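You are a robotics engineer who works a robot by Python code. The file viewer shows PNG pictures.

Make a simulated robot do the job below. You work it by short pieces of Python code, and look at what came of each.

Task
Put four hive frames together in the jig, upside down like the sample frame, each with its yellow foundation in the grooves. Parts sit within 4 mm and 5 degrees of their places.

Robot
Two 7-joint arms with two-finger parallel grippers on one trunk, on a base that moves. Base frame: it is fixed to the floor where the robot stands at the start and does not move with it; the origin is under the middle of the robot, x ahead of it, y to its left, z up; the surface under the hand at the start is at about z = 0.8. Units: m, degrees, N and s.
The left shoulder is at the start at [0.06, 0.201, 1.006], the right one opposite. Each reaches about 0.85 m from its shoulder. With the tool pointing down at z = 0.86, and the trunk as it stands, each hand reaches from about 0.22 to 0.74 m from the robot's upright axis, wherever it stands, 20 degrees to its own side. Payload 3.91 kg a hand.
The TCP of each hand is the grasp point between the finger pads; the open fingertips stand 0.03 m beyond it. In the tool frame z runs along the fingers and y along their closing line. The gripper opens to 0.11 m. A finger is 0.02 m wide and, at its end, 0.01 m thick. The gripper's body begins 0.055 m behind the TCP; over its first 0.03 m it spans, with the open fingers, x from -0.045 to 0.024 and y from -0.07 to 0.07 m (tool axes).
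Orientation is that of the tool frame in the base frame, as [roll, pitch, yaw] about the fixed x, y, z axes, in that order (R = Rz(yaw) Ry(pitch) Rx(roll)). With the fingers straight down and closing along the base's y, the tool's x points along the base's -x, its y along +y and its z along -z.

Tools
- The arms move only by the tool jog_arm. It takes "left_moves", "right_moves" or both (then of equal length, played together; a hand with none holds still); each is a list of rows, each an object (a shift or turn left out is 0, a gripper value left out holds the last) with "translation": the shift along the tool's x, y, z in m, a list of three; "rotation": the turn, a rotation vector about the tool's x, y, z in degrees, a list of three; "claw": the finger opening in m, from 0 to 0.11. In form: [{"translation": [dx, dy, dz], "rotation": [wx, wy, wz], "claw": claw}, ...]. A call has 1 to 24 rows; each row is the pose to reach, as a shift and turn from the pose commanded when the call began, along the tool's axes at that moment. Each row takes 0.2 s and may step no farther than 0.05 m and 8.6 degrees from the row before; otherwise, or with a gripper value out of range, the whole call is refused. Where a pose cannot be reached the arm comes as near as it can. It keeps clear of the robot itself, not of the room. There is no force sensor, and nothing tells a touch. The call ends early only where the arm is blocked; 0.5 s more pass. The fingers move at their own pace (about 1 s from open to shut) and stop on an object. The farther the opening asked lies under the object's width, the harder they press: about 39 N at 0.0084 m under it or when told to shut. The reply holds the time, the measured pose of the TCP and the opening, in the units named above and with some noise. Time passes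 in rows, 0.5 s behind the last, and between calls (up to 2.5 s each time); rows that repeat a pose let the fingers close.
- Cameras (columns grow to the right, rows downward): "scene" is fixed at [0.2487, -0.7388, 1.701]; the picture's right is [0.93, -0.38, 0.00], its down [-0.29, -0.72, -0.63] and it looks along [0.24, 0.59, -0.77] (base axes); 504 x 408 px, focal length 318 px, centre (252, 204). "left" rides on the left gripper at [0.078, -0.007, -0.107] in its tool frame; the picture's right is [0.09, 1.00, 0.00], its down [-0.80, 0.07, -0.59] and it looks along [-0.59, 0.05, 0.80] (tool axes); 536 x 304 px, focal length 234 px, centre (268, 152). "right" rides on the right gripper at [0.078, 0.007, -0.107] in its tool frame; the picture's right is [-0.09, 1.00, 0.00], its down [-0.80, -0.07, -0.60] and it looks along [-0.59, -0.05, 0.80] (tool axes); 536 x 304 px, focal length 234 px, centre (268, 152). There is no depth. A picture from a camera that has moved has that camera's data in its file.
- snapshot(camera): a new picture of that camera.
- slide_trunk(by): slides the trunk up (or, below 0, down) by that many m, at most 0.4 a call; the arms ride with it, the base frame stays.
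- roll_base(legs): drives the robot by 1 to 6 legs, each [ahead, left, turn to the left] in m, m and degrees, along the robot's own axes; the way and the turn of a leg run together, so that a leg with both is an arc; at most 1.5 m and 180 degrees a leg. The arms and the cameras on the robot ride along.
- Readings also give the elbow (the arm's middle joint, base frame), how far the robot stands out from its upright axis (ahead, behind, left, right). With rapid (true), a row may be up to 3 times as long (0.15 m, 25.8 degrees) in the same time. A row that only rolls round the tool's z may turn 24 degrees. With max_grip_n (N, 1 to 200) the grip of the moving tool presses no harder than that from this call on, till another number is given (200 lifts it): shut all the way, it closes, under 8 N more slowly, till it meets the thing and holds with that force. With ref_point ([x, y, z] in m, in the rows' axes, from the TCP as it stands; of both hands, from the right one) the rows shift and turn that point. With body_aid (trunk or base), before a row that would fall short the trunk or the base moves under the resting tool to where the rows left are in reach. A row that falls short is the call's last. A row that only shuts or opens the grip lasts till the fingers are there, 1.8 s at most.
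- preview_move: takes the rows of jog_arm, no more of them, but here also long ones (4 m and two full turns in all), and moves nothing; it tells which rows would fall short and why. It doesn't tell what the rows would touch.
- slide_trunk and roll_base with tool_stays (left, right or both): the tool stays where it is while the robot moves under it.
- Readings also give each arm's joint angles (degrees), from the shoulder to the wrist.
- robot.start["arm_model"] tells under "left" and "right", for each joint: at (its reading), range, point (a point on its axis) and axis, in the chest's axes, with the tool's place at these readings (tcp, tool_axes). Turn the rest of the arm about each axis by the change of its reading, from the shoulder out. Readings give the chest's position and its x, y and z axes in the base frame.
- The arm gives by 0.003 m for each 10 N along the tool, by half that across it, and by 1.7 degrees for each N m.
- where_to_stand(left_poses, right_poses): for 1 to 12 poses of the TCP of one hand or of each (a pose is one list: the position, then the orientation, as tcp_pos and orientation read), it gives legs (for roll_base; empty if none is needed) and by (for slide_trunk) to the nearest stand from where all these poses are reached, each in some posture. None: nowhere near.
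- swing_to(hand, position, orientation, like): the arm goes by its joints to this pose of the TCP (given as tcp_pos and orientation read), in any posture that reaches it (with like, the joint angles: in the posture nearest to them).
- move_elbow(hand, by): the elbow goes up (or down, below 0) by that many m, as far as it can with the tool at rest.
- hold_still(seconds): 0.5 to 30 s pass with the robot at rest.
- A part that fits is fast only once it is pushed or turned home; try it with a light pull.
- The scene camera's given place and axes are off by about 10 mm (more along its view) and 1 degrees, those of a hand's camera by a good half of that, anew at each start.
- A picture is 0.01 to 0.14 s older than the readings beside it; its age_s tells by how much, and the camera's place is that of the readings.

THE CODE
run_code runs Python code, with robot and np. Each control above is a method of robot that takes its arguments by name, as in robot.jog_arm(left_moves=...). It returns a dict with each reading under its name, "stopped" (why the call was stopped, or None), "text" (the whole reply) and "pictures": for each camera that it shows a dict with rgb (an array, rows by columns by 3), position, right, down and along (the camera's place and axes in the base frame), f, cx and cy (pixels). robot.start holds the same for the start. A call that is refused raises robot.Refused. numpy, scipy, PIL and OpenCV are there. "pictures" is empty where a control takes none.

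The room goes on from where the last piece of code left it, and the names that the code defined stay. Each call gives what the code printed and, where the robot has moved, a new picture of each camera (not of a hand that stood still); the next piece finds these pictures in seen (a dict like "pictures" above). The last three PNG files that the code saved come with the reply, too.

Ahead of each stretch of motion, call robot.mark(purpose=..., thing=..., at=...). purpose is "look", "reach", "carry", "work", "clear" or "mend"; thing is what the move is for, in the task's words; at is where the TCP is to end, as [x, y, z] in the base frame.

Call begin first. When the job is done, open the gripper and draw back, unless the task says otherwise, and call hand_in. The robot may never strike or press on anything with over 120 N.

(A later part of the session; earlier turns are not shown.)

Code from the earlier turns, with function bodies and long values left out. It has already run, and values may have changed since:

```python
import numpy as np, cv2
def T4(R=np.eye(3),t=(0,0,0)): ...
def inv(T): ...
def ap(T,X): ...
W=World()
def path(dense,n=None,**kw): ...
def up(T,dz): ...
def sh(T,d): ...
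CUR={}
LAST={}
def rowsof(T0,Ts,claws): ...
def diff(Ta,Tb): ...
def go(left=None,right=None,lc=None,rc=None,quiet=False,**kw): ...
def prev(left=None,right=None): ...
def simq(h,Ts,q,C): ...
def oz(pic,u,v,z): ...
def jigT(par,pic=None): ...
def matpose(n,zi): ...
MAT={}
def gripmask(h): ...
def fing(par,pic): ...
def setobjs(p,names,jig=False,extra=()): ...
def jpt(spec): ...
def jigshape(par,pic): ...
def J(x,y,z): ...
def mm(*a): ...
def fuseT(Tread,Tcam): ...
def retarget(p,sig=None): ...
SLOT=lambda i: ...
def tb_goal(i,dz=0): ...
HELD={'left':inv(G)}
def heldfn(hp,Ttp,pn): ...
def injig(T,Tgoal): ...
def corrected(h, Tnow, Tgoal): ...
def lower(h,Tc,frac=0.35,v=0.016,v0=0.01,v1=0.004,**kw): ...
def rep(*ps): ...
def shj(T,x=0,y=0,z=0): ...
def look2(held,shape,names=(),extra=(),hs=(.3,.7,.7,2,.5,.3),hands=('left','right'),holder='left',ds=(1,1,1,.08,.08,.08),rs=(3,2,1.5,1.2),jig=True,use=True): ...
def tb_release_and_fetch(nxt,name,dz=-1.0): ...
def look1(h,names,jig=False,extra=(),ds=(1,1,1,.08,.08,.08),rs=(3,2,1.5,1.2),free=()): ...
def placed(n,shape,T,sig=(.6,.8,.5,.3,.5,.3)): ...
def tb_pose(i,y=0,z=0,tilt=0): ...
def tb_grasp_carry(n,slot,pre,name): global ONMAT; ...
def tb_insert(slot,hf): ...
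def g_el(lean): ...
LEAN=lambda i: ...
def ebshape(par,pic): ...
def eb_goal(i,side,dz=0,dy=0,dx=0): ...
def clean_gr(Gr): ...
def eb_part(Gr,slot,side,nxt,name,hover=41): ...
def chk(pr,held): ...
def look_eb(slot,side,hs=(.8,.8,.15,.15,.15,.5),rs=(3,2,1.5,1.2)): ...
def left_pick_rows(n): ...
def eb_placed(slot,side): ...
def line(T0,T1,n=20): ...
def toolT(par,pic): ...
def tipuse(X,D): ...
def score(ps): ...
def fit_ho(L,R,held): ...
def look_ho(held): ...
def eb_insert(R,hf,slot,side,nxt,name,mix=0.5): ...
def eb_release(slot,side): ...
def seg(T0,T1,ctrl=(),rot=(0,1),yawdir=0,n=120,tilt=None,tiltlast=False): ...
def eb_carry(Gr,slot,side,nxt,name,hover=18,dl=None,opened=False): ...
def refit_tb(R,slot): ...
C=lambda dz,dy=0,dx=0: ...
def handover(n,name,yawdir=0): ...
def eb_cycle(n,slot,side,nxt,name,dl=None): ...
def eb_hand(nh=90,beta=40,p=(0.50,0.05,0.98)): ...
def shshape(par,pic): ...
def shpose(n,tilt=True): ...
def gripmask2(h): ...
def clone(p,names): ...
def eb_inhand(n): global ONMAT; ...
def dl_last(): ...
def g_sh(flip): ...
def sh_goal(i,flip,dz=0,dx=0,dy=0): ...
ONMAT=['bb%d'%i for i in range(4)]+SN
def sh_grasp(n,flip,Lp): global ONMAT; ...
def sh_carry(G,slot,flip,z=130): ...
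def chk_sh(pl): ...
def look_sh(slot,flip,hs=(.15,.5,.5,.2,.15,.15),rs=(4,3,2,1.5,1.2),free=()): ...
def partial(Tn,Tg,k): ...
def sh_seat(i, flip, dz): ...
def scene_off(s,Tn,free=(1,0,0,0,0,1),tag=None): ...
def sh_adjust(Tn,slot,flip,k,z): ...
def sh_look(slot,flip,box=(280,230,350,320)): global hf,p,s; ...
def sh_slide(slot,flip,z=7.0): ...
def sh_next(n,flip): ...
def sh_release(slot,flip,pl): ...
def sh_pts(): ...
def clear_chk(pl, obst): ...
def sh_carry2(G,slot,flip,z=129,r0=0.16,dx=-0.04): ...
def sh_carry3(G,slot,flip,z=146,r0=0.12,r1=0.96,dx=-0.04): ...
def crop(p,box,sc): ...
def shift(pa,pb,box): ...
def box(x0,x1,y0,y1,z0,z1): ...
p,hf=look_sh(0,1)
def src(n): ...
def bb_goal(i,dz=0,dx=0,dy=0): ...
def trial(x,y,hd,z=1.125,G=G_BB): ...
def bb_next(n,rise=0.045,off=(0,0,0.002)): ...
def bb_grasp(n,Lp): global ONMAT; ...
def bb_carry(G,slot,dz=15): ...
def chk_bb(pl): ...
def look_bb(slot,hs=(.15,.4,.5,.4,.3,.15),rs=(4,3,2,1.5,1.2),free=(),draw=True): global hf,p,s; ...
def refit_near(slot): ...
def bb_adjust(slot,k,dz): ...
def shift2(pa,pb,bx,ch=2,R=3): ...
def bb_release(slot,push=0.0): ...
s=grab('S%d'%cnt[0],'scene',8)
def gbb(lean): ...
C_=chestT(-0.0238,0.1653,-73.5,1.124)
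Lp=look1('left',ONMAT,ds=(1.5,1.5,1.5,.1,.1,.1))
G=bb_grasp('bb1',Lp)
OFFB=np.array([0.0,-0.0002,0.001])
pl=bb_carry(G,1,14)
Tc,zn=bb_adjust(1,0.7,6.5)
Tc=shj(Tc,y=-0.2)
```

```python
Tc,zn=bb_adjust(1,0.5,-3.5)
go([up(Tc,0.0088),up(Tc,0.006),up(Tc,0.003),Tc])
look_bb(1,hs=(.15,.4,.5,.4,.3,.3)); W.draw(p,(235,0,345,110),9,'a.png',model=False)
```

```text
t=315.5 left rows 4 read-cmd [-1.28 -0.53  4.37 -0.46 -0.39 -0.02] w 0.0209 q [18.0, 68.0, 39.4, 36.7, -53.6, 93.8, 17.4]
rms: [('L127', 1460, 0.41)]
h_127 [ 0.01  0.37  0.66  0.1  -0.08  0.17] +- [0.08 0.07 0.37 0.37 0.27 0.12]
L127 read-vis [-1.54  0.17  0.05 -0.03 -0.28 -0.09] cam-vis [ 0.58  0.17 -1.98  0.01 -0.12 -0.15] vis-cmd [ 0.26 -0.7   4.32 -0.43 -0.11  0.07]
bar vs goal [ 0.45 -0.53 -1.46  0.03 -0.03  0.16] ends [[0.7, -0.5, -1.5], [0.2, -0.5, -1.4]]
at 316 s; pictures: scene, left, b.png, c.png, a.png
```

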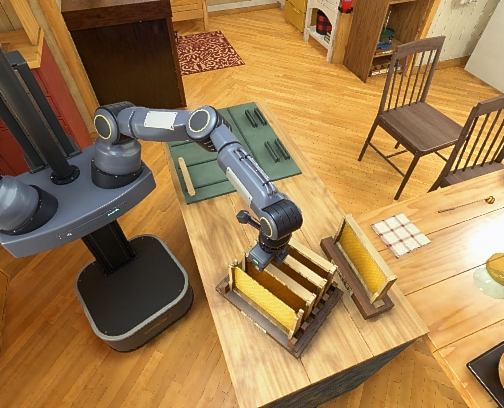

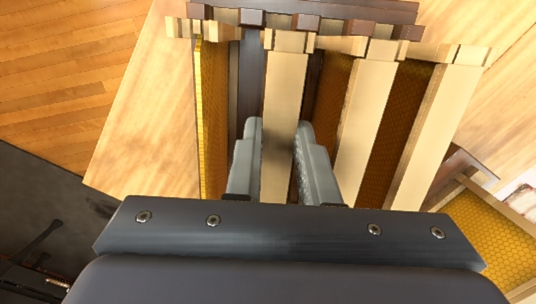

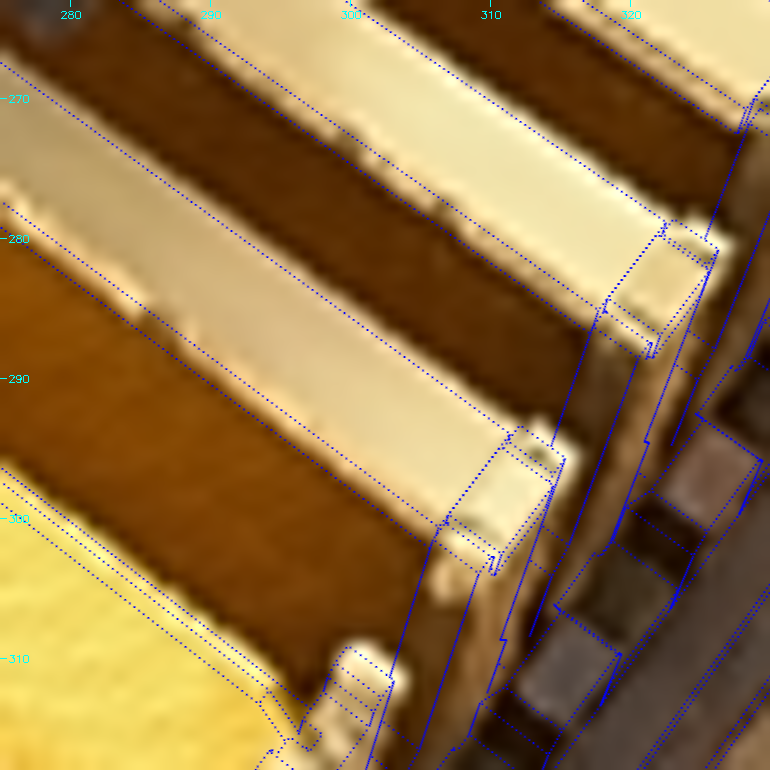

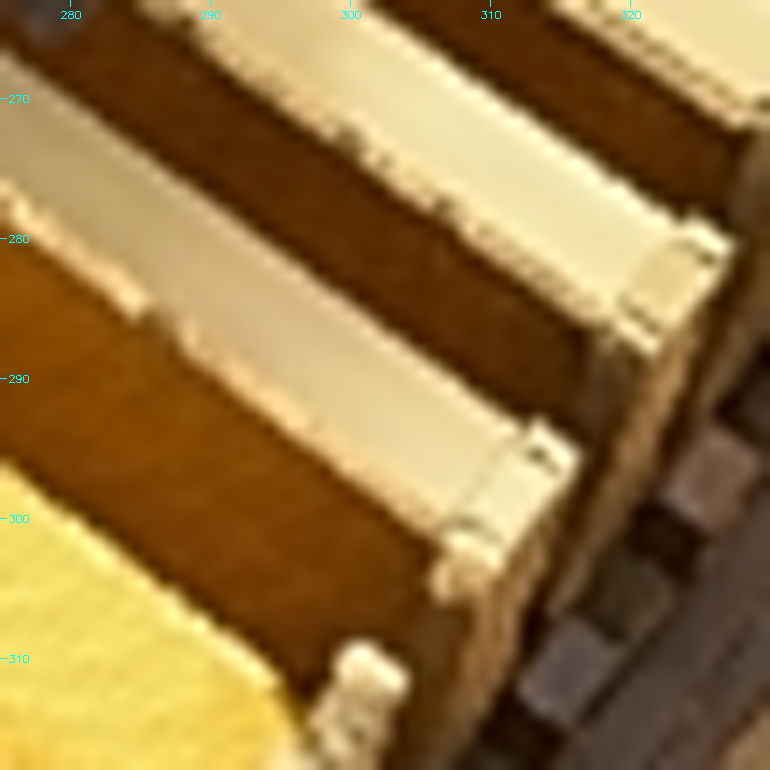

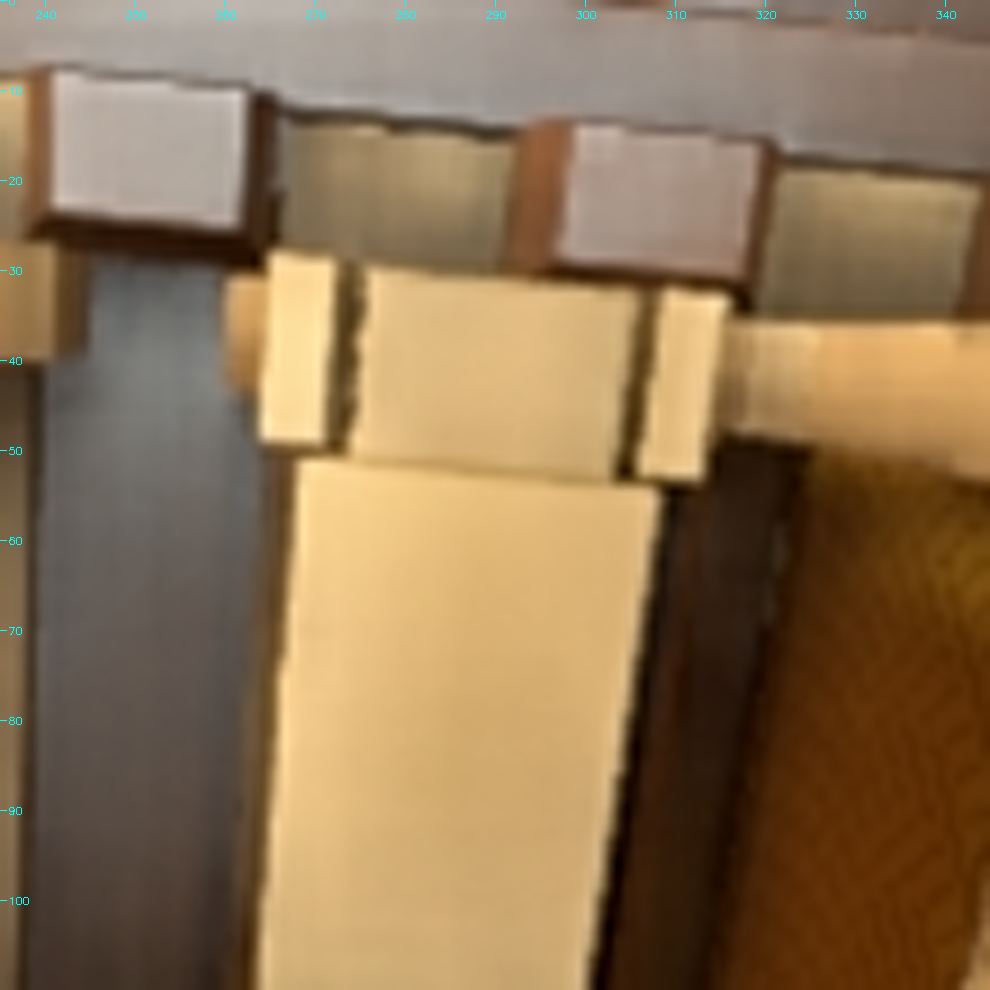

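```python
bb_release(1)
for lean in (-10,-8):
    G_BB=gbb(lean)
    pl=bb_next('bb0',rise=0.03,off=(0.001,0,0.001))
    Tg=MAT['bb0'][1](W.par)@G_BB
    rr=robot.preview_move(left_moves=rowsof(CUR['left'],pl+[Tg],[None]*(len(pl)+1))); print(lean,rr['text'])
    qs,e=simq('left',pl+[Tg],np.radians(LAST['r']['left_joint angles']),C_); print(qs[-8:].round(),e)
    print([T[:3,3].round(3).tolist() for T in pl[-9:]])
# the chest plate's near corner in the scene picture
for z in (0.93,0.97,1.0): print(z,[np.round(oz(s,u,v,z),3).tolist() for u,v in ((155,183),(150,170),(153,197))])
```

```text
t=316.4 left rows 1 read-cmd [ 1.32 -0.13  2.77  0.07 -0.11 -0.02] w 0.0362 q [17.8, 68.5, 39.2, 35.7, -53.6, 94.5, 16.9]
rms: [('L128', 1555, 0.42)]
L128 read-vis [ 0.95  0.67  0.33  0.03 -0.24 -0.01] cam-vis [ 0.82 -0.84 -0.72  0.15 -0.17 -0.02] vis-cmd [ 0.37 -0.81  2.44  0.04  0.13 -0.01]
q_BB1 [ 0.23 -0.53 -0.34 -0.21 -0.54  0.06] +- [0.08 0.11 0.9  0.5  0.33 0.06]
-10 every row is in reach
[[  82.    6.   54.  135.  -41.   48.   -8.]
 [  89.    2.   50.  141.  -42.   39.  -17.]
 [  96.    2.   45.  146.  -50.   31.  -22.]
 [ 100.    6.   37.  149.  -69.   24.  -16.]
 [ 100.   12.   27.  149.  -90.   21.   -5.]
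 [ 103.   19.   24.  150. -112.   22.   12.]
 [ 104.   23.   25.  149. -119.   25.   18.]
 [ 105.   31.   26.  147. -126.   31.   23.]] 0.003782558308738788
[[0.391, -0.035, 1.003], [0.384, 0.01, 0.992], [0.377, 0.055, 0.98], [0.371, 0.099, 0.965], [0.365, 0.141, 0.947], [0.359, 0.18, 0.925], [0.355, 0.207, 0.903], [0.353, 0.221, 0.883], [0.352, 0.223, 0.87]]
-8 every row is in reach
[[  84.    5.   54.  135.  -39.   46.  -10.]
 [  91.    0.   50.  142.  -40.   36.  -21.]
 [  98.    0.   44.  147.  -47.   28.  -27.]
 [ 103.    5.   36.  149.  -66.   20.  -22.]
 [ 103.   11.   26.  149.  -90.   17.   -7.]
 [ 106.   18.   25.  150. -114.   19.   11.]
 [ 108.   23.   26.  149. -121.   23.   17.]
 [ 109.   31.   27.  147. -128.   29.   22.]] 0.002809243443987947
[[0.391, -0.034, 1.003], [0.384, 0.011, 0.992], [0.377, 0.055, 0.98], [0.371, 0.099, 0.965], [0.365, 0.142, 0.947], [0.359, 0.181, 0.925], [0.355, 0.208, 0.903], [0.353, 0.222, 0.883], [0.352, 0.225, 0.87]]
0.93 [[0.233, 0.08, 0.93], [0.229, 0.15, 0.93], [0.214, 0.02, 0.93]]
0.97 [[0.234, 0.038, 0.97], [0.23, 0.104, 0.97], [0.216, -0.018, 0.97]]
1.0 [[0.234, 0.007, 1.0], [0.231, 0.07, 1.0], [0.217, -0.047, 1.0]]
at 316 s; pictures: scene, left, a.png
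```

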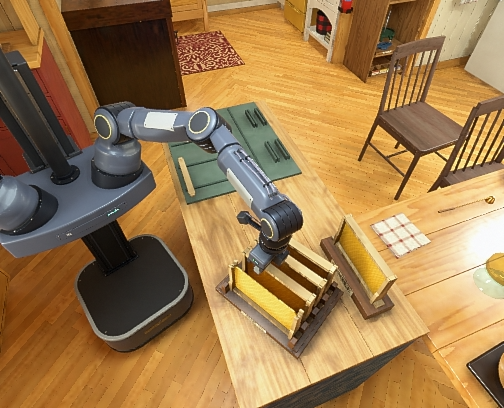

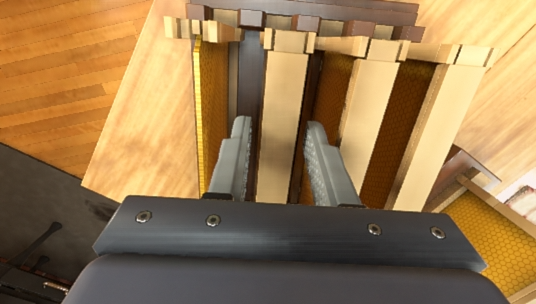

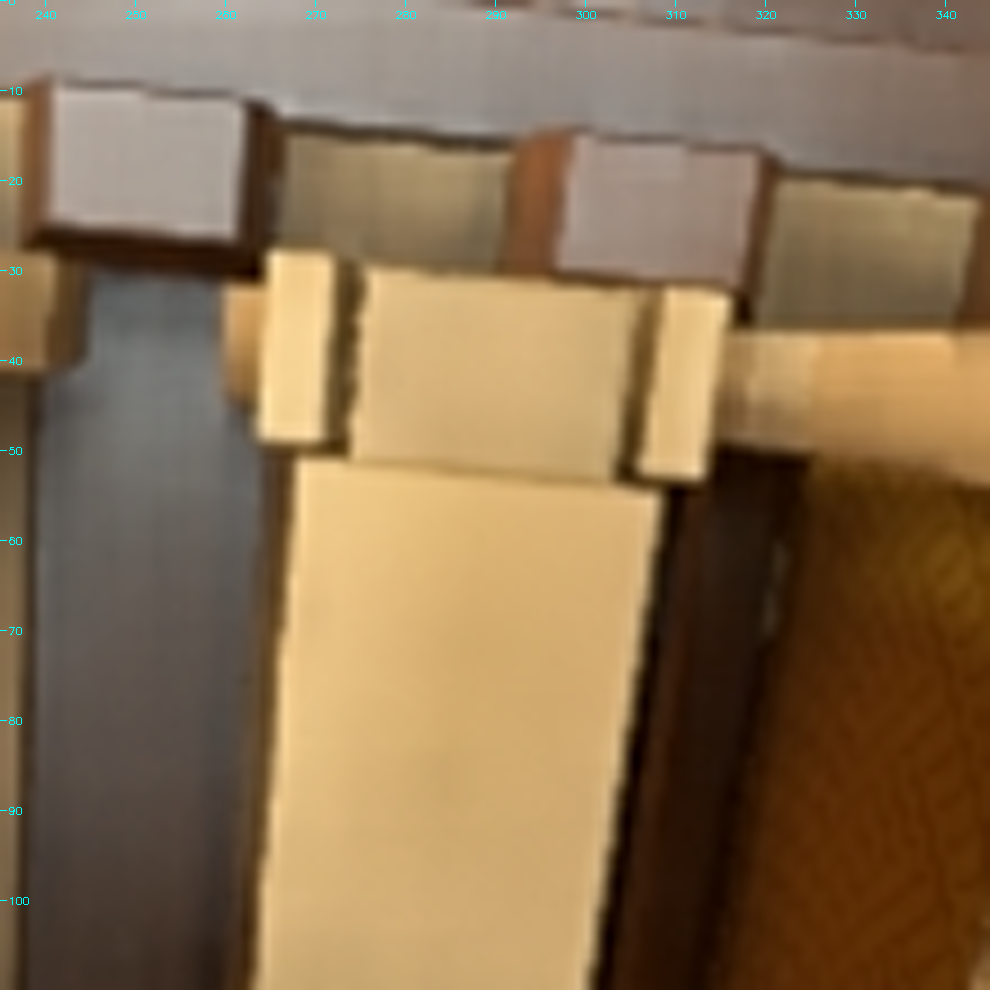

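```python
G_BB=gbb(-9); Tg=MAT['bb0'][1](W.par)@G_BB
c=CUR['left']; c1=up(c,0.03); Tp=sh(up(Tg,0.022),-np.array([0.0015,0,0.001])); a=c1[:3,3]; b=Tp[:3,3]
d=line(c,c1)+seg(c1,Tp,[a+[0,0,0.05],np.r_[0.44,0.0,1.02],b+[0.02,0,0.05]],rot=(0.1,0.85))[1:]
pl=path(d,w=8.5,v=0.049,v0=0.012,v1=0.008,acc=0.012)
qs,e=simq('left',pl+[Tg],np.radians(LAST['r']['left_joint angles']),C_); print(qs[-8:].round(),e)
for T in pl: print(T[:3,3].round(3),(ap(inv(jigT(W.par)),ap(T,mm(0,0,30)))*1e3).round())
rr=robot.preview_move(left_moves=rowsof(CUR['left'],pl+[Tg],[None]*(len(pl)+1))); print(rr['text'])
assert 'every row' in rr['text'] and min((ap(inv(jigT(W.par)),ap(T,mm(0,0,30)))*1e3)[2] for T in pl[1:5])>158
robot.mark(purpose='reach',thing='fourth bottom bar',at=Tg[:3,3].round(3).tolist())
go(pl)
Lp=look1('left',ONMAT,ds=(1.5,1.5,1.5,.1,.1,.1))
W.draw(Lp,(100,0,380,210),4,'b.png')
print(diff(toolT(W.par,Lp),Tg).round(2))
```

```text
[[  83.   11.   52.  131.  -46.   48.   -7.]
 [  91.    8.   49.  138.  -49.   40.  -14.]
 [  97.    7.   44.  143.  -56.   31.  -18.]
 [ 101.   10.   37.  146.  -72.   24.  -15.]
 [ 104.   14.   30.  148.  -94.   21.   -2.]
 [ 106.   20.   28.  149. -112.   22.   10.]
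 [ 109.   24.   28.  149. -120.   26.   17.]
 [ 109.   32.   29.  147. -126.   31.   21.]] 5.21293416544649e-06
[ 0.438 -0.357  0.992] [-24.  48. 141.]
[ 0.438 -0.348  1.016] [-21.  56. 165.]
[ 0.438 -0.311  1.024] [ -4.  89. 173.]
[ 0.436 -0.265  1.025] [ 16. 131. 174.]
[ 0.433 -0.218  1.022] [ 35. 173. 172.]
[ 0.43  -0.172  1.017] [ 53. 216. 166.]
[ 0.426 -0.126  1.01 ] [ 71. 259. 159.]
[ 0.422 -0.081  1.002] [ 87. 301. 151.]
[ 0.416 -0.036  0.992] [103. 344. 141.]
[0.41  0.009 0.98 ] [118. 386. 129.]
[0.403 0.053 0.967] [132. 429. 116.]
[0.395 0.097 0.952] [145. 471. 101.]
[0.385 0.139 0.935] [156. 512.  84.]
[0.375 0.178 0.915] [164. 552.  64.]
[0.365 0.205 0.896] [168. 581.  45.]
[0.357 0.22  0.88 ] [168. 598.  29.]
[0.352 0.224 0.868] [165. 603.  18.]
every row is in reach
t=320.1 left rows 17 read-cmd [ 0.33  1.69  1.96 -0.09  0.2   0.1 ] w 0.0362 q [110.8, 24.0, 30.9, 149.1, -118.2, 25.9, 14.7]
rms: [('L129', 325, 0.18)]
L129 read-vis [-0.7   0.41 -1.62  0.01 -0.03  0.01] cam-vis [-0.9  -2.3  -3.92  0.01 -0.05 -0.05] vis-cmd [ 1.03  1.28  3.58 -0.1   0.23  0.09]
[-0.47  1.28 24.58 -0.1   0.23  0.09]
at 320 s; pictures: scene, left, b.png
```

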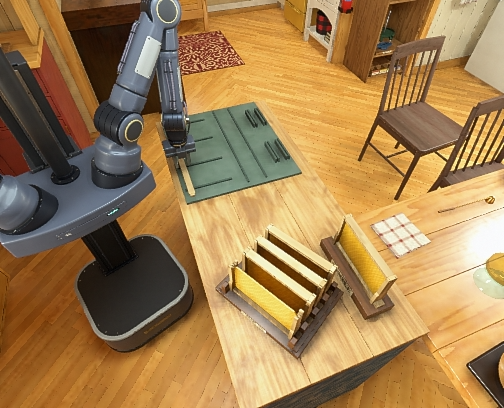

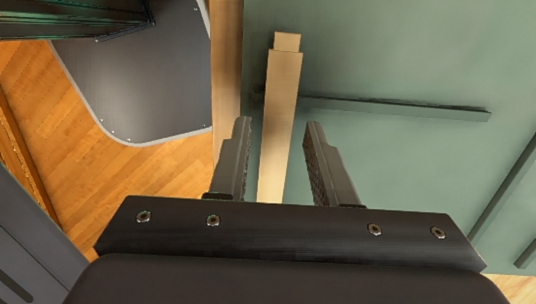

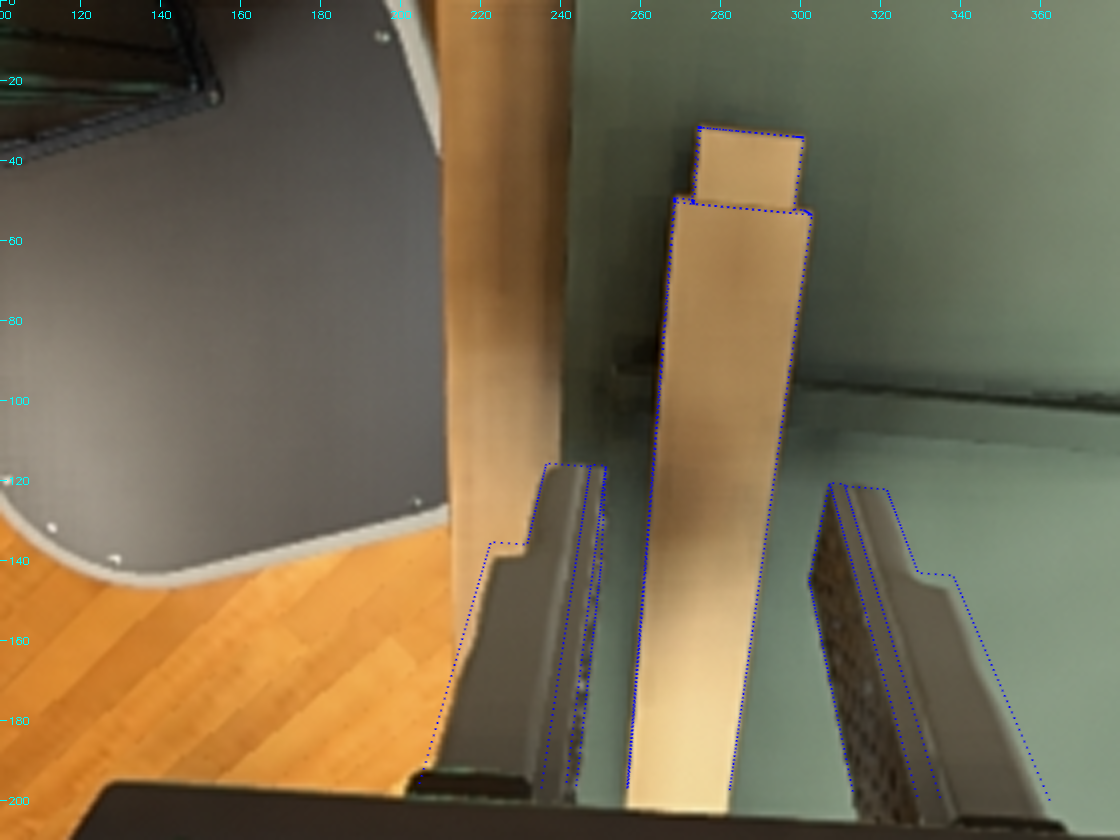

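```python
G=bb_grasp('bb0',Lp)
def bb_carry0(G,slot,dz=14):
    c=CUR['left']; c1=up(c,0.012); Te=sh(bb_goal(slot,dz)@G,-OFFB); a=c1[:3,3]; b=Te[:3,3]
    d=line(c,c1)+seg(c1,Te,[a+[0.05,0,0.10],np.r_[0.44,-0.05,1.07],b+[0,0,0.06]],rot=(0.15,0.9))[1:]
    return path(d,w=8.5,v=0.049,v0=0.012,v1=0.006,acc=0.011)
pl=bb_carry0(G,0); chk_bb(pl); prev(pl)
qs,e=simq('left',pl,np.radians(LAST['r']['left_joint angles']),C_); print(qs[:7].round(),e)
```

```text
t=321.8 left rows 5 read-cmd [ 0.65  0.26  3.24 -0.21  0.03 -0.07] w 0.0212 q [111.2, 33.1, 31.7, 147.6, -126.2, 33.0, 21.2]
rms: [('L130', 190, 0.29)]
L130 read-vis [-0.2   0.27 -0.58  0.01 -0.03 -0.02] cam-vis [ 1.59 -0.94 -3.09 -0.02 -0.02  0.03] vis-cmd [ 0.86 -0.01  3.82 -0.22  0.06 -0.04]
grasp vs plan [ 0.02 -1.29 -0.27 -0.11 -0.17 -0.18] moved [-0.11  0.01  0.04]
[0.354 0.223 0.859] [[91.0, 464.0, 8.0], [197.0, 656.0, 9.0]]
[0.365 0.216 0.882] [[97.0, 453.0, 32.0], [204.0, 645.0, 32.0]]
[0.378 0.195 0.91 ] [[99.0, 428.0, 59.0], [205.0, 621.0, 60.0]]
[0.389 0.16  0.937] [[96.0, 391.0, 87.0], [198.0, 586.0, 87.0]]
[0.397 0.12  0.96 ] [[89.0, 349.0, 109.0], [184.0, 548.0, 110.0]]
[0.402 0.077 0.979] [[80.0, 306.0, 128.0], [168.0, 508.0, 129.0]]
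[0.406 0.033 0.994] [[70.0, 263.0, 143.0], [149.0, 468.0, 144.0]]
[ 0.409 -0.012  1.007] [[57.0, 219.0, 156.0], [128.0, 428.0, 157.0]]
[ 0.41  -0.058  1.017] [[44.0, 176.0, 166.0], [105.0, 387.0, 167.0]]
[ 0.41  -0.104  1.025] [[29.0, 133.0, 174.0], [82.0, 347.0, 175.0]]
[ 0.409 -0.151  1.031] [[13.0, 90.0, 180.0], [57.0, 306.0, 180.0]]
[ 0.408 -0.197  1.034] [[-3.0, 48.0, 183.0], [31.0, 266.0, 184.0]]
[ 0.405 -0.244  1.035] [[-20.0, 7.0, 184.0], [5.0, 226.0, 184.0]]
[ 0.401 -0.291  1.032] [[-38.0, -34.0, 181.0], [-23.0, 186.0, 181.0]]
[ 0.398 -0.331  1.025] [[-54.0, -68.0, 175.0], [-47.0, 152.0, 175.0]]
[ 0.394 -0.361  1.016] [[-66.0, -93.0, 165.0], [-65.0, 127.0, 165.0]]
[ 0.392 -0.378  1.004] [[-75.0, -107.0, 153.0], [-75.0, 113.0, 153.0]]
[ 0.392 -0.381  0.994] [[-77.0, -110.0, 143.0], [-77.0, 110.0, 143.0]]
every row is in reach
[[ 111.   28.   31.  148. -122.   29.   18.]
 [ 106.   19.   29.  148. -106.   23.    6.]
 [ 100.   10.   31.  146.  -77.   21.  -16.]
 [  98.    4.   38.  143.  -53.   27.  -29.]
 [  93.    2.   45.  139.  -42.   36.  -29.]
 [  87.    3.   50.  134.  -38.   44.  -21.]
 [  81.    8.   54.  128.  -39.   52.  -11.]] 4.838488060925033e-06
at 322 s; pictures: scene, left, a.png
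```

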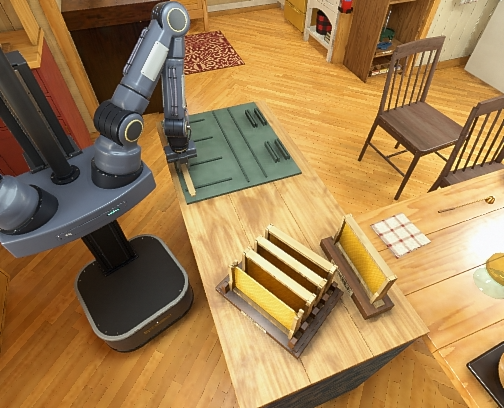

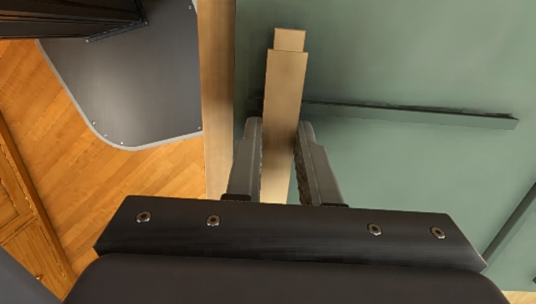

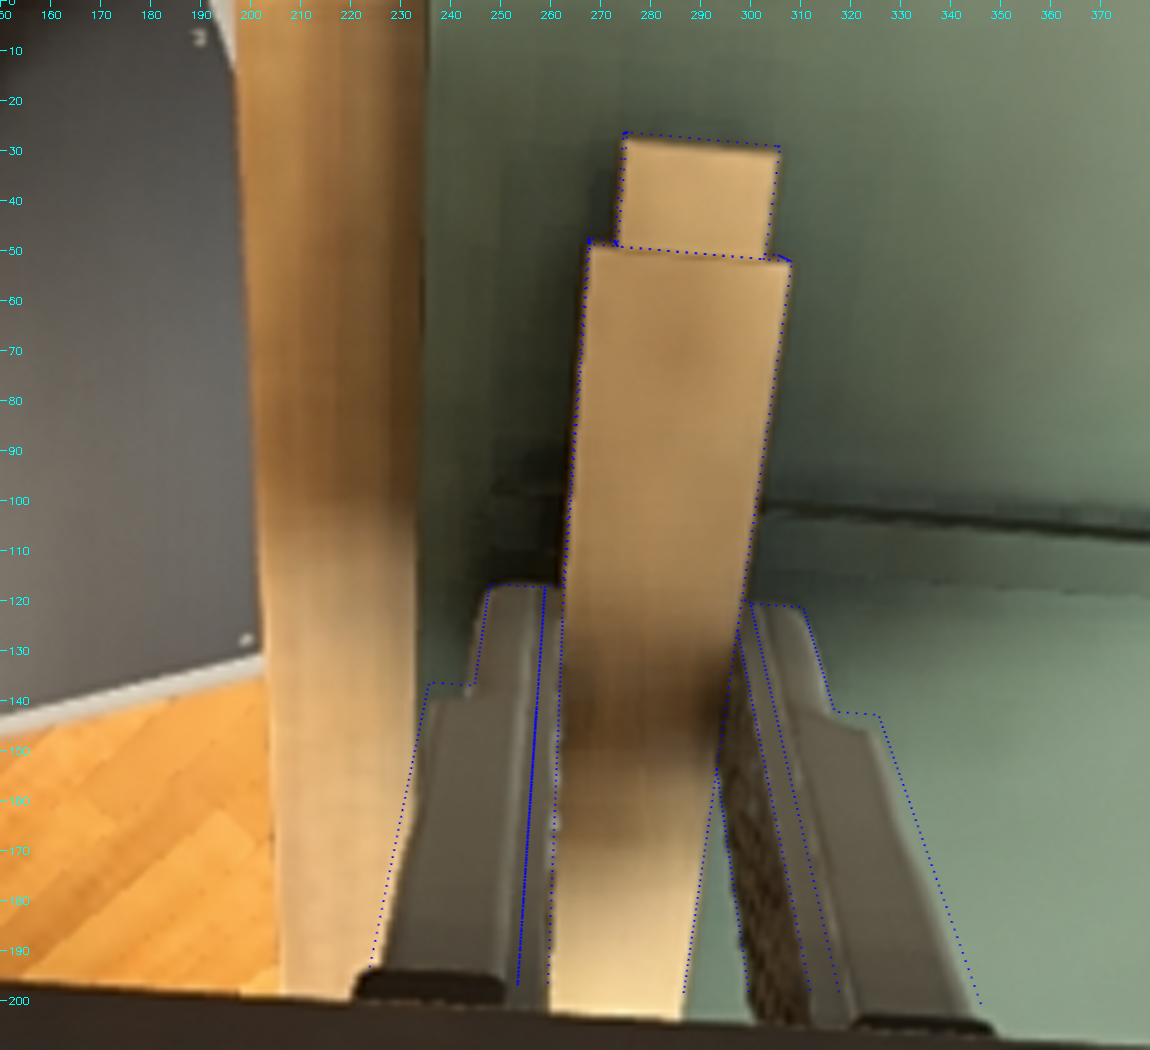

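```python
robot.mark(purpose='carry',thing='fourth bottom bar',at=(bb_goal(0)@G)[:3,3].round(3).tolist())
go(pl)
HS=(.15,.8,.7,.4,.3,.3)
look_bb(0,hs=HS); refit_near(0); W.draw(p,(235,0,345,110),9,'a.png')
```

```text
t=325.9 left rows 18 read-cmd [-1.24 -0.21  3.93  0.2  -0.15 -0.21] w 0.0212 q [12.3, 68.9, 40.0, 35.1, -54.0, 95.3, 21.4]
rms: [('L131', 1398, 0.33)]
h_131 [-0.01  0.56  0.33  0.05 -0.18 -0.06] +- [0.08 0.1  0.42 0.38 0.27 0.12]
L131 read-vis [-0.56  0.65  1.1   0.07 -0.07 -0.02] cam-vis [ 1.08 -0.13 -2.45 -0.14 -0.06  0.01] vis-cmd [-0.69 -0.87  2.83  0.13 -0.08 -0.19]
bar vs goal [-1.03  0.33 16.06  0.13 -0.31 -0.25] ends [[-1.5, 0.3, 15.8], [-0.6, 0.3, 16.3]]
q_EB0L [ 0.03 -0.14  0.01 -0.26  0.16 -0.13] +- [0.15 0.28 0.34 0.46 0.15 0.12]
near groove top [-77.3 100.  130.1]
bar vs goal [-0.87  0.23 15.56 -0.03 -0.31 -0.27] ends [[-1.4, 0.2, 15.6], [-0.4, 0.2, 15.5]]
at 326 s; pictures: scene, left, b.png, c.png, a.png
```

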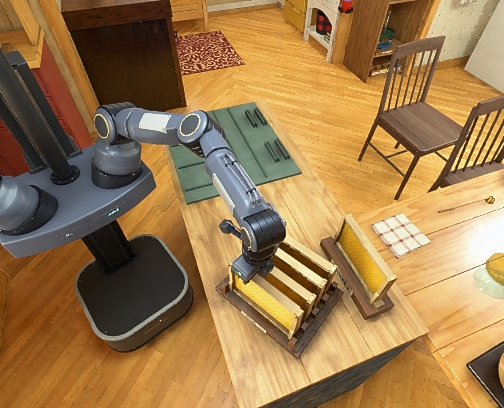

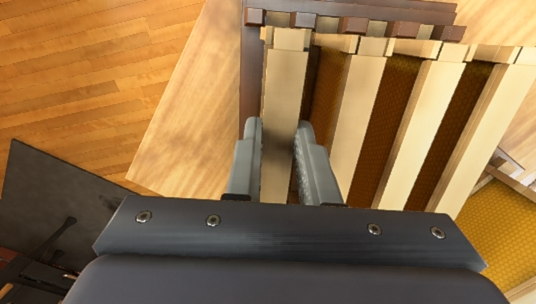

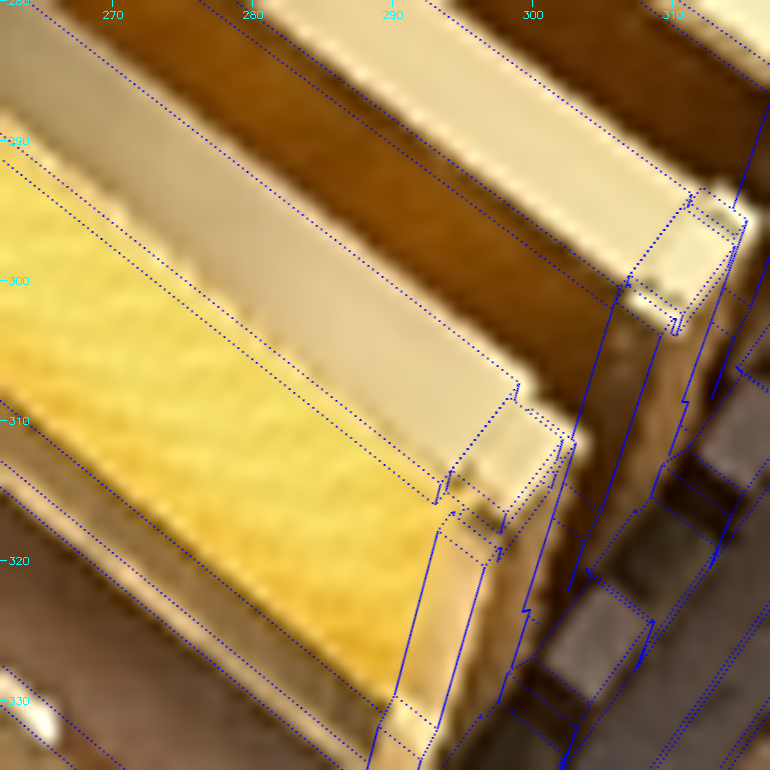

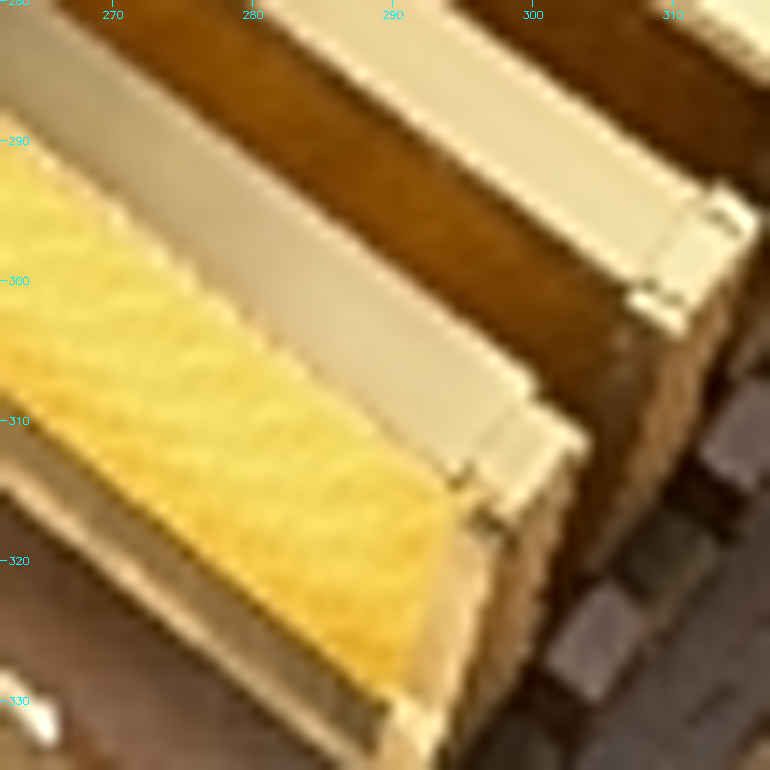

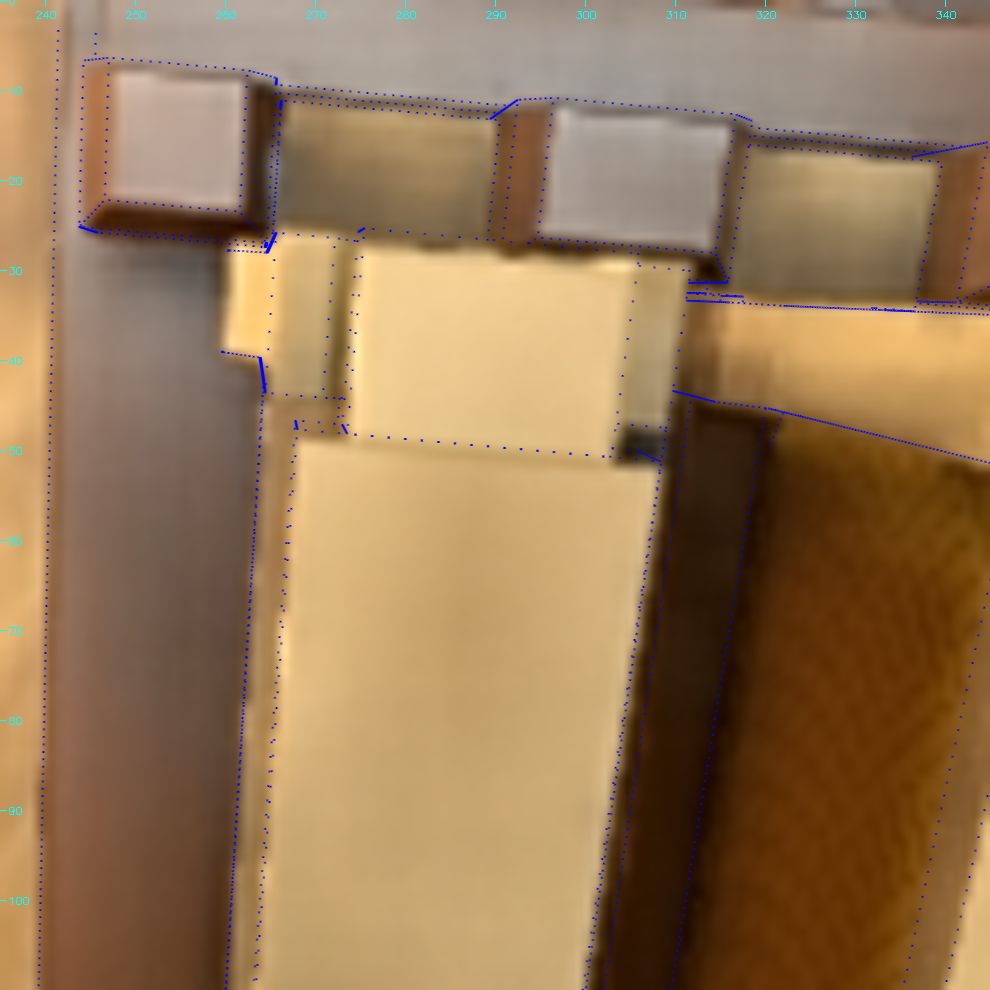

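```python
HELD['left']=HELD['left']@T4(t=mm(0,-0.35,0))
HS=(.15,.15,.6,.4,.3,.3)
look_bb(0,hs=HS)
W.draw(p,(255,15,325,75),14,'a.png')
```

```text
rms: [('L132', 1428, 0.33)]
h_132 [-0.    0.01  0.27  0.1  -0.17 -0.06] +- [0.08 0.07 0.39 0.36 0.27 0.12]
L132 read-vis [-0.54  0.69  1.06  0.06 -0.08 -0.03] cam-vis [ 1.09 -0.09 -2.49 -0.15 -0.07 -0.  ] vis-cmd [-0.7  -0.91  2.87  0.14 -0.07 -0.18]
bar vs goal [-0.94 -0.63 15.99  0.19 -0.3  -0.31] ends [[-1.5, -0.6, 15.6], [-0.4, -0.6, 16.3]]
at 326 s; pictures: b.png, c.png, a.png
```

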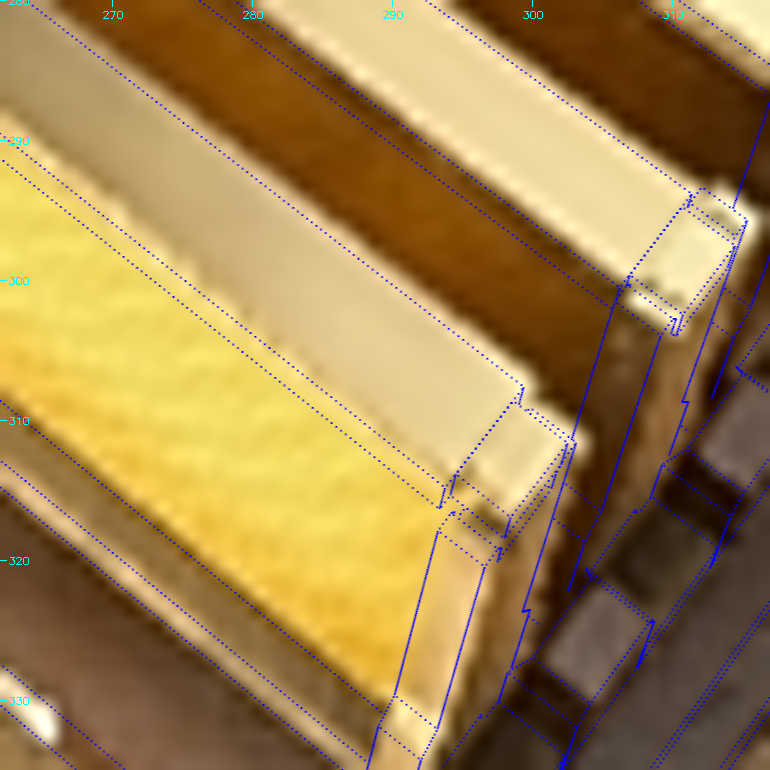

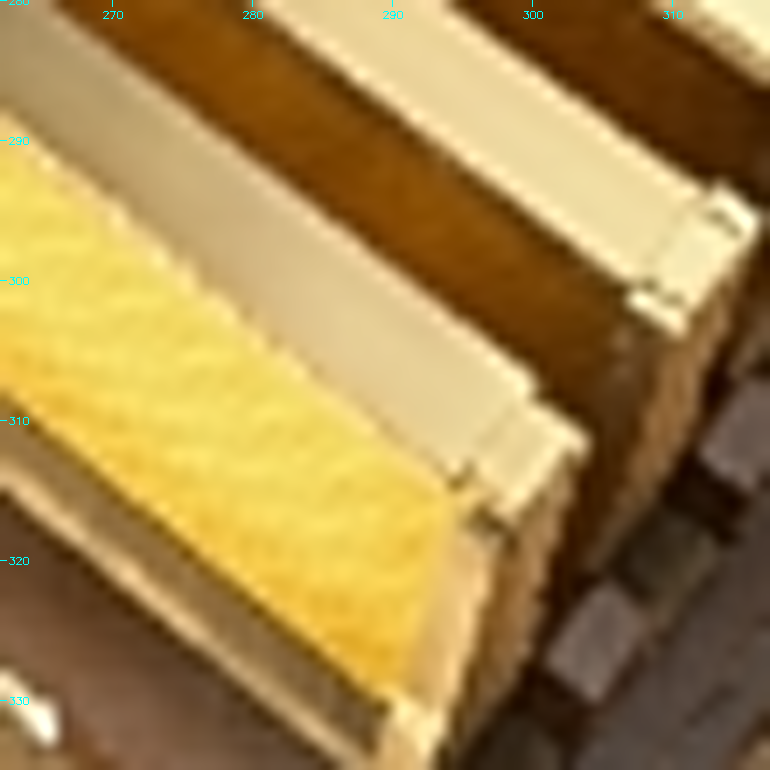

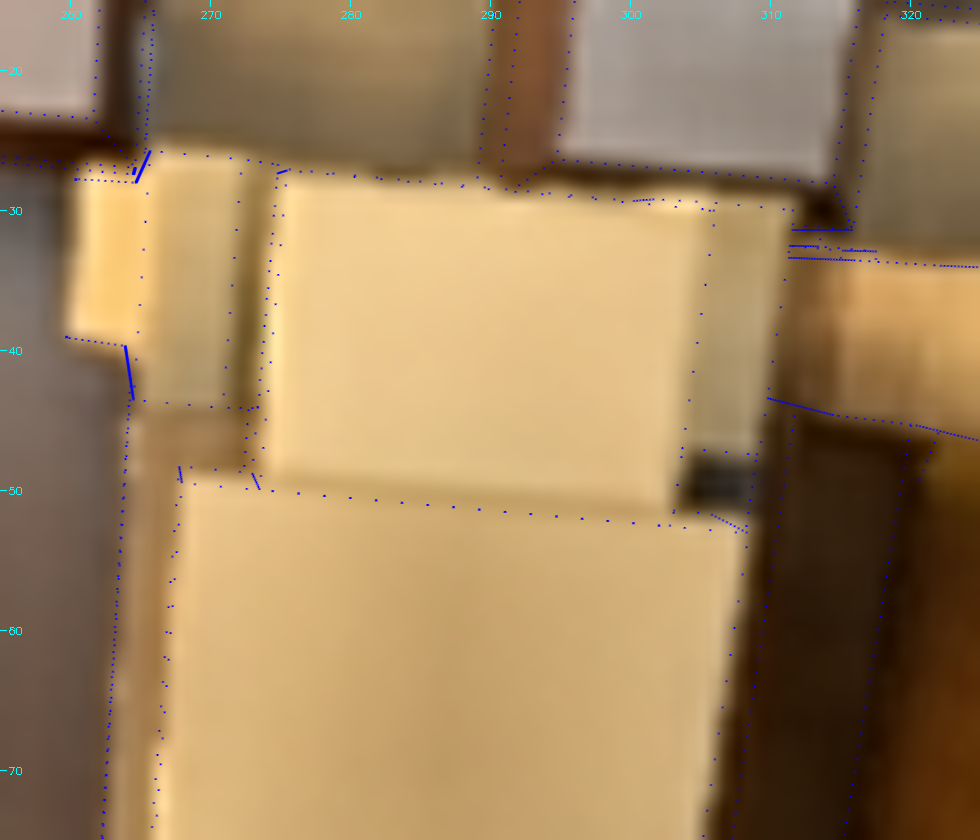

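```python
Tc,zn=bb_adjust(0,0.6,6.5)
go([up(Tc,(zn-6.5-2.5)*1e-3),up(Tc,0.0035),Tc])
look_bb(0,hs=HS)
```

```text
t=327.0 left rows 3 read-cmd [-1.2   0.97  2.31 -0.1   0.05  0.09] w 0.0212 q [13.4, 68.8, 39.9, 37.1, -53.7, 93.4, 22.4]
rms: [('L133', 1329, 0.39)]
h_133 [ 0.   -0.09 -0.16  0.04 -0.22 -0.  ] +- [0.08 0.08 0.5  0.39 0.27 0.13]
L133 read-vis [-0.3   0.6  -0.03  0.01 -0.02  0.02] cam-vis [ 1.99 -0.49 -1.52 -0.03 -0.12 -0.01] vis-cmd [-0.9   0.36  2.34 -0.11  0.07  0.06]
bar vs goal [ 0.13  0.78  5.71 -0.14  0.07  0.18] ends [[0.4, 0.8, 6.0], [-0.2, 0.8, 5.4]]
at 327 s; pictures: scene, left, a.png, b.png, c.png
```

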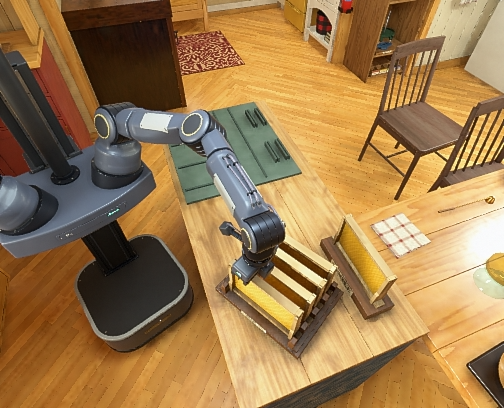

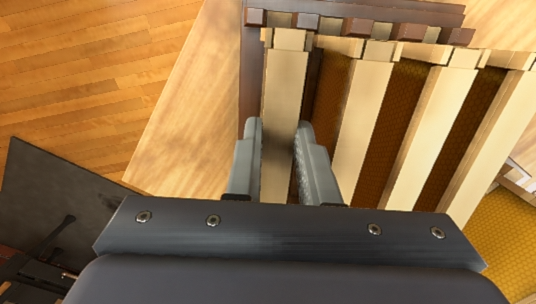

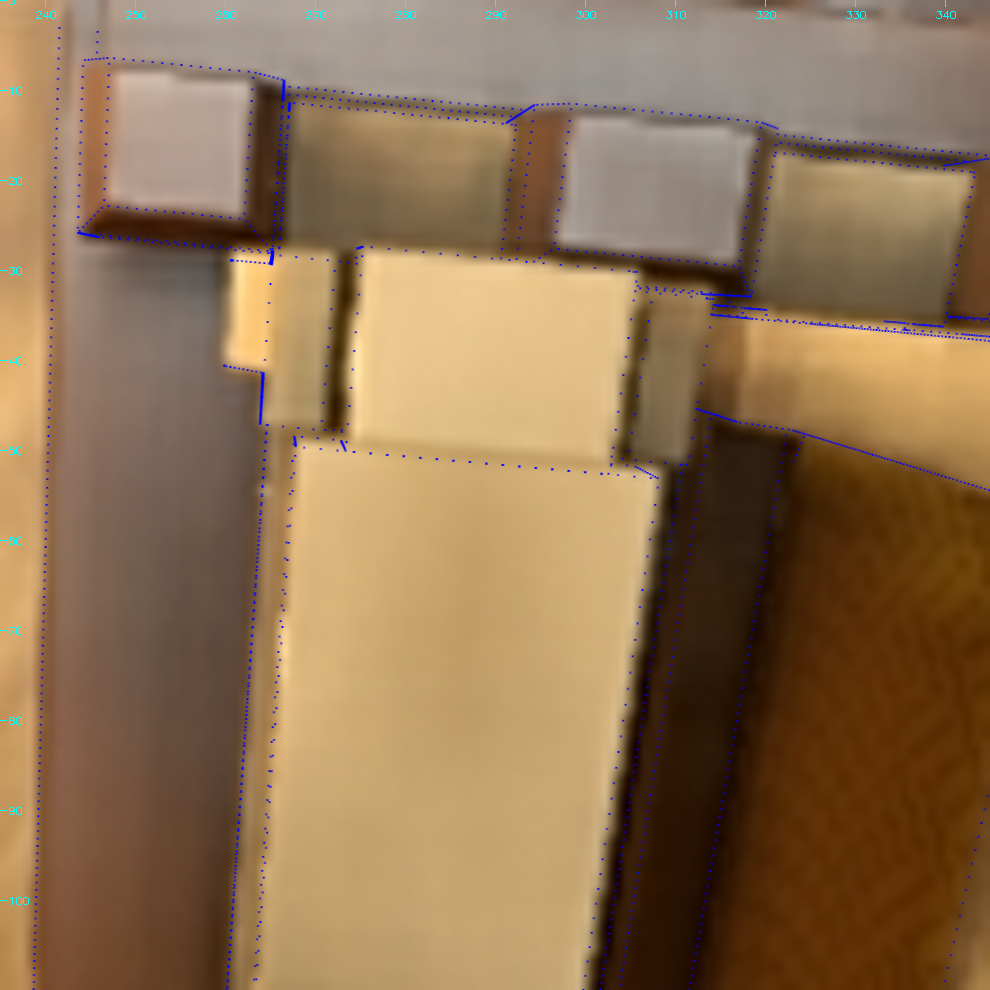

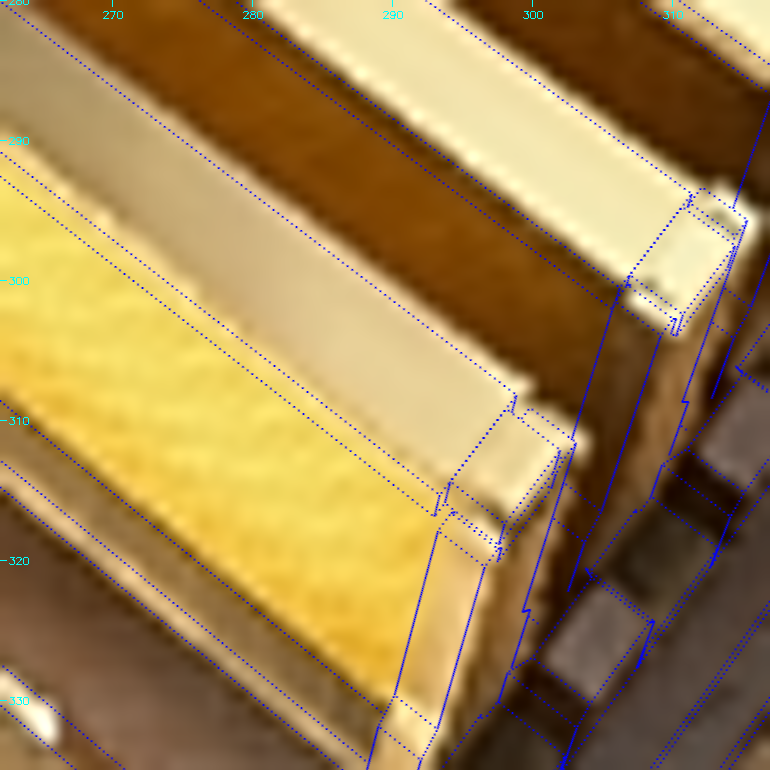

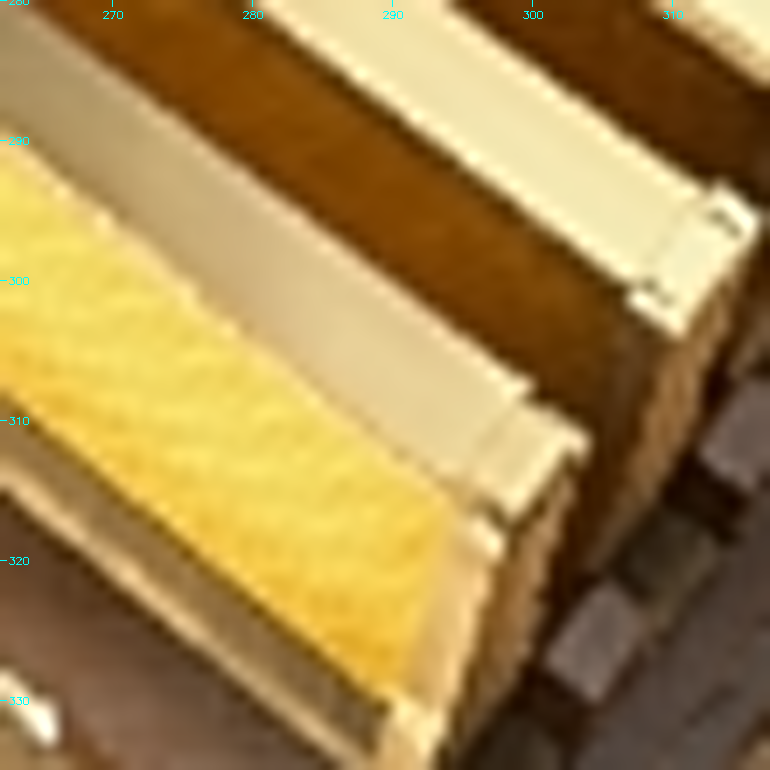

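```python
Tc,zn=bb_adjust(0,0.5,-3.5)
go([up(Tc,0.0063),up(Tc,0.003),Tc])
look_bb(0,hs=HS); W.draw(p,(235,0,345,110),9,'a.png',model=False)
```

```text
t=328.0 left rows 3 read-cmd [-0.87  0.25  3.76 -0.    0.14  0.27] w 0.0212 q [13.4, 69.7, 39.6, 36.5, -53.7, 93.1, 22.1]
rms: [('L134', 1347, 0.37)]
h_134 [ 0.04  0.01  0.5   0.11 -0.17  0.  ] +- [0.07 0.07 0.39 0.36 0.27 0.11]
L134 read-vis [-0.89  0.16 -0.32  0.01 -0.08 -0.03] cam-vis [ 0.69 -0.71 -1.82  0.02 -0.08 -0.09] vis-cmd [ 0.01  0.1   4.08 -0.01  0.21  0.31]
bar vs goal [ 0.94 -0.08 -1.27  0.16  0.18  0.34] ends [[1.6, -0.1, -1.6], [0.3, -0.1, -1.0]]
at 328 s; pictures: scene, left, b.png, c.png, a.png
```

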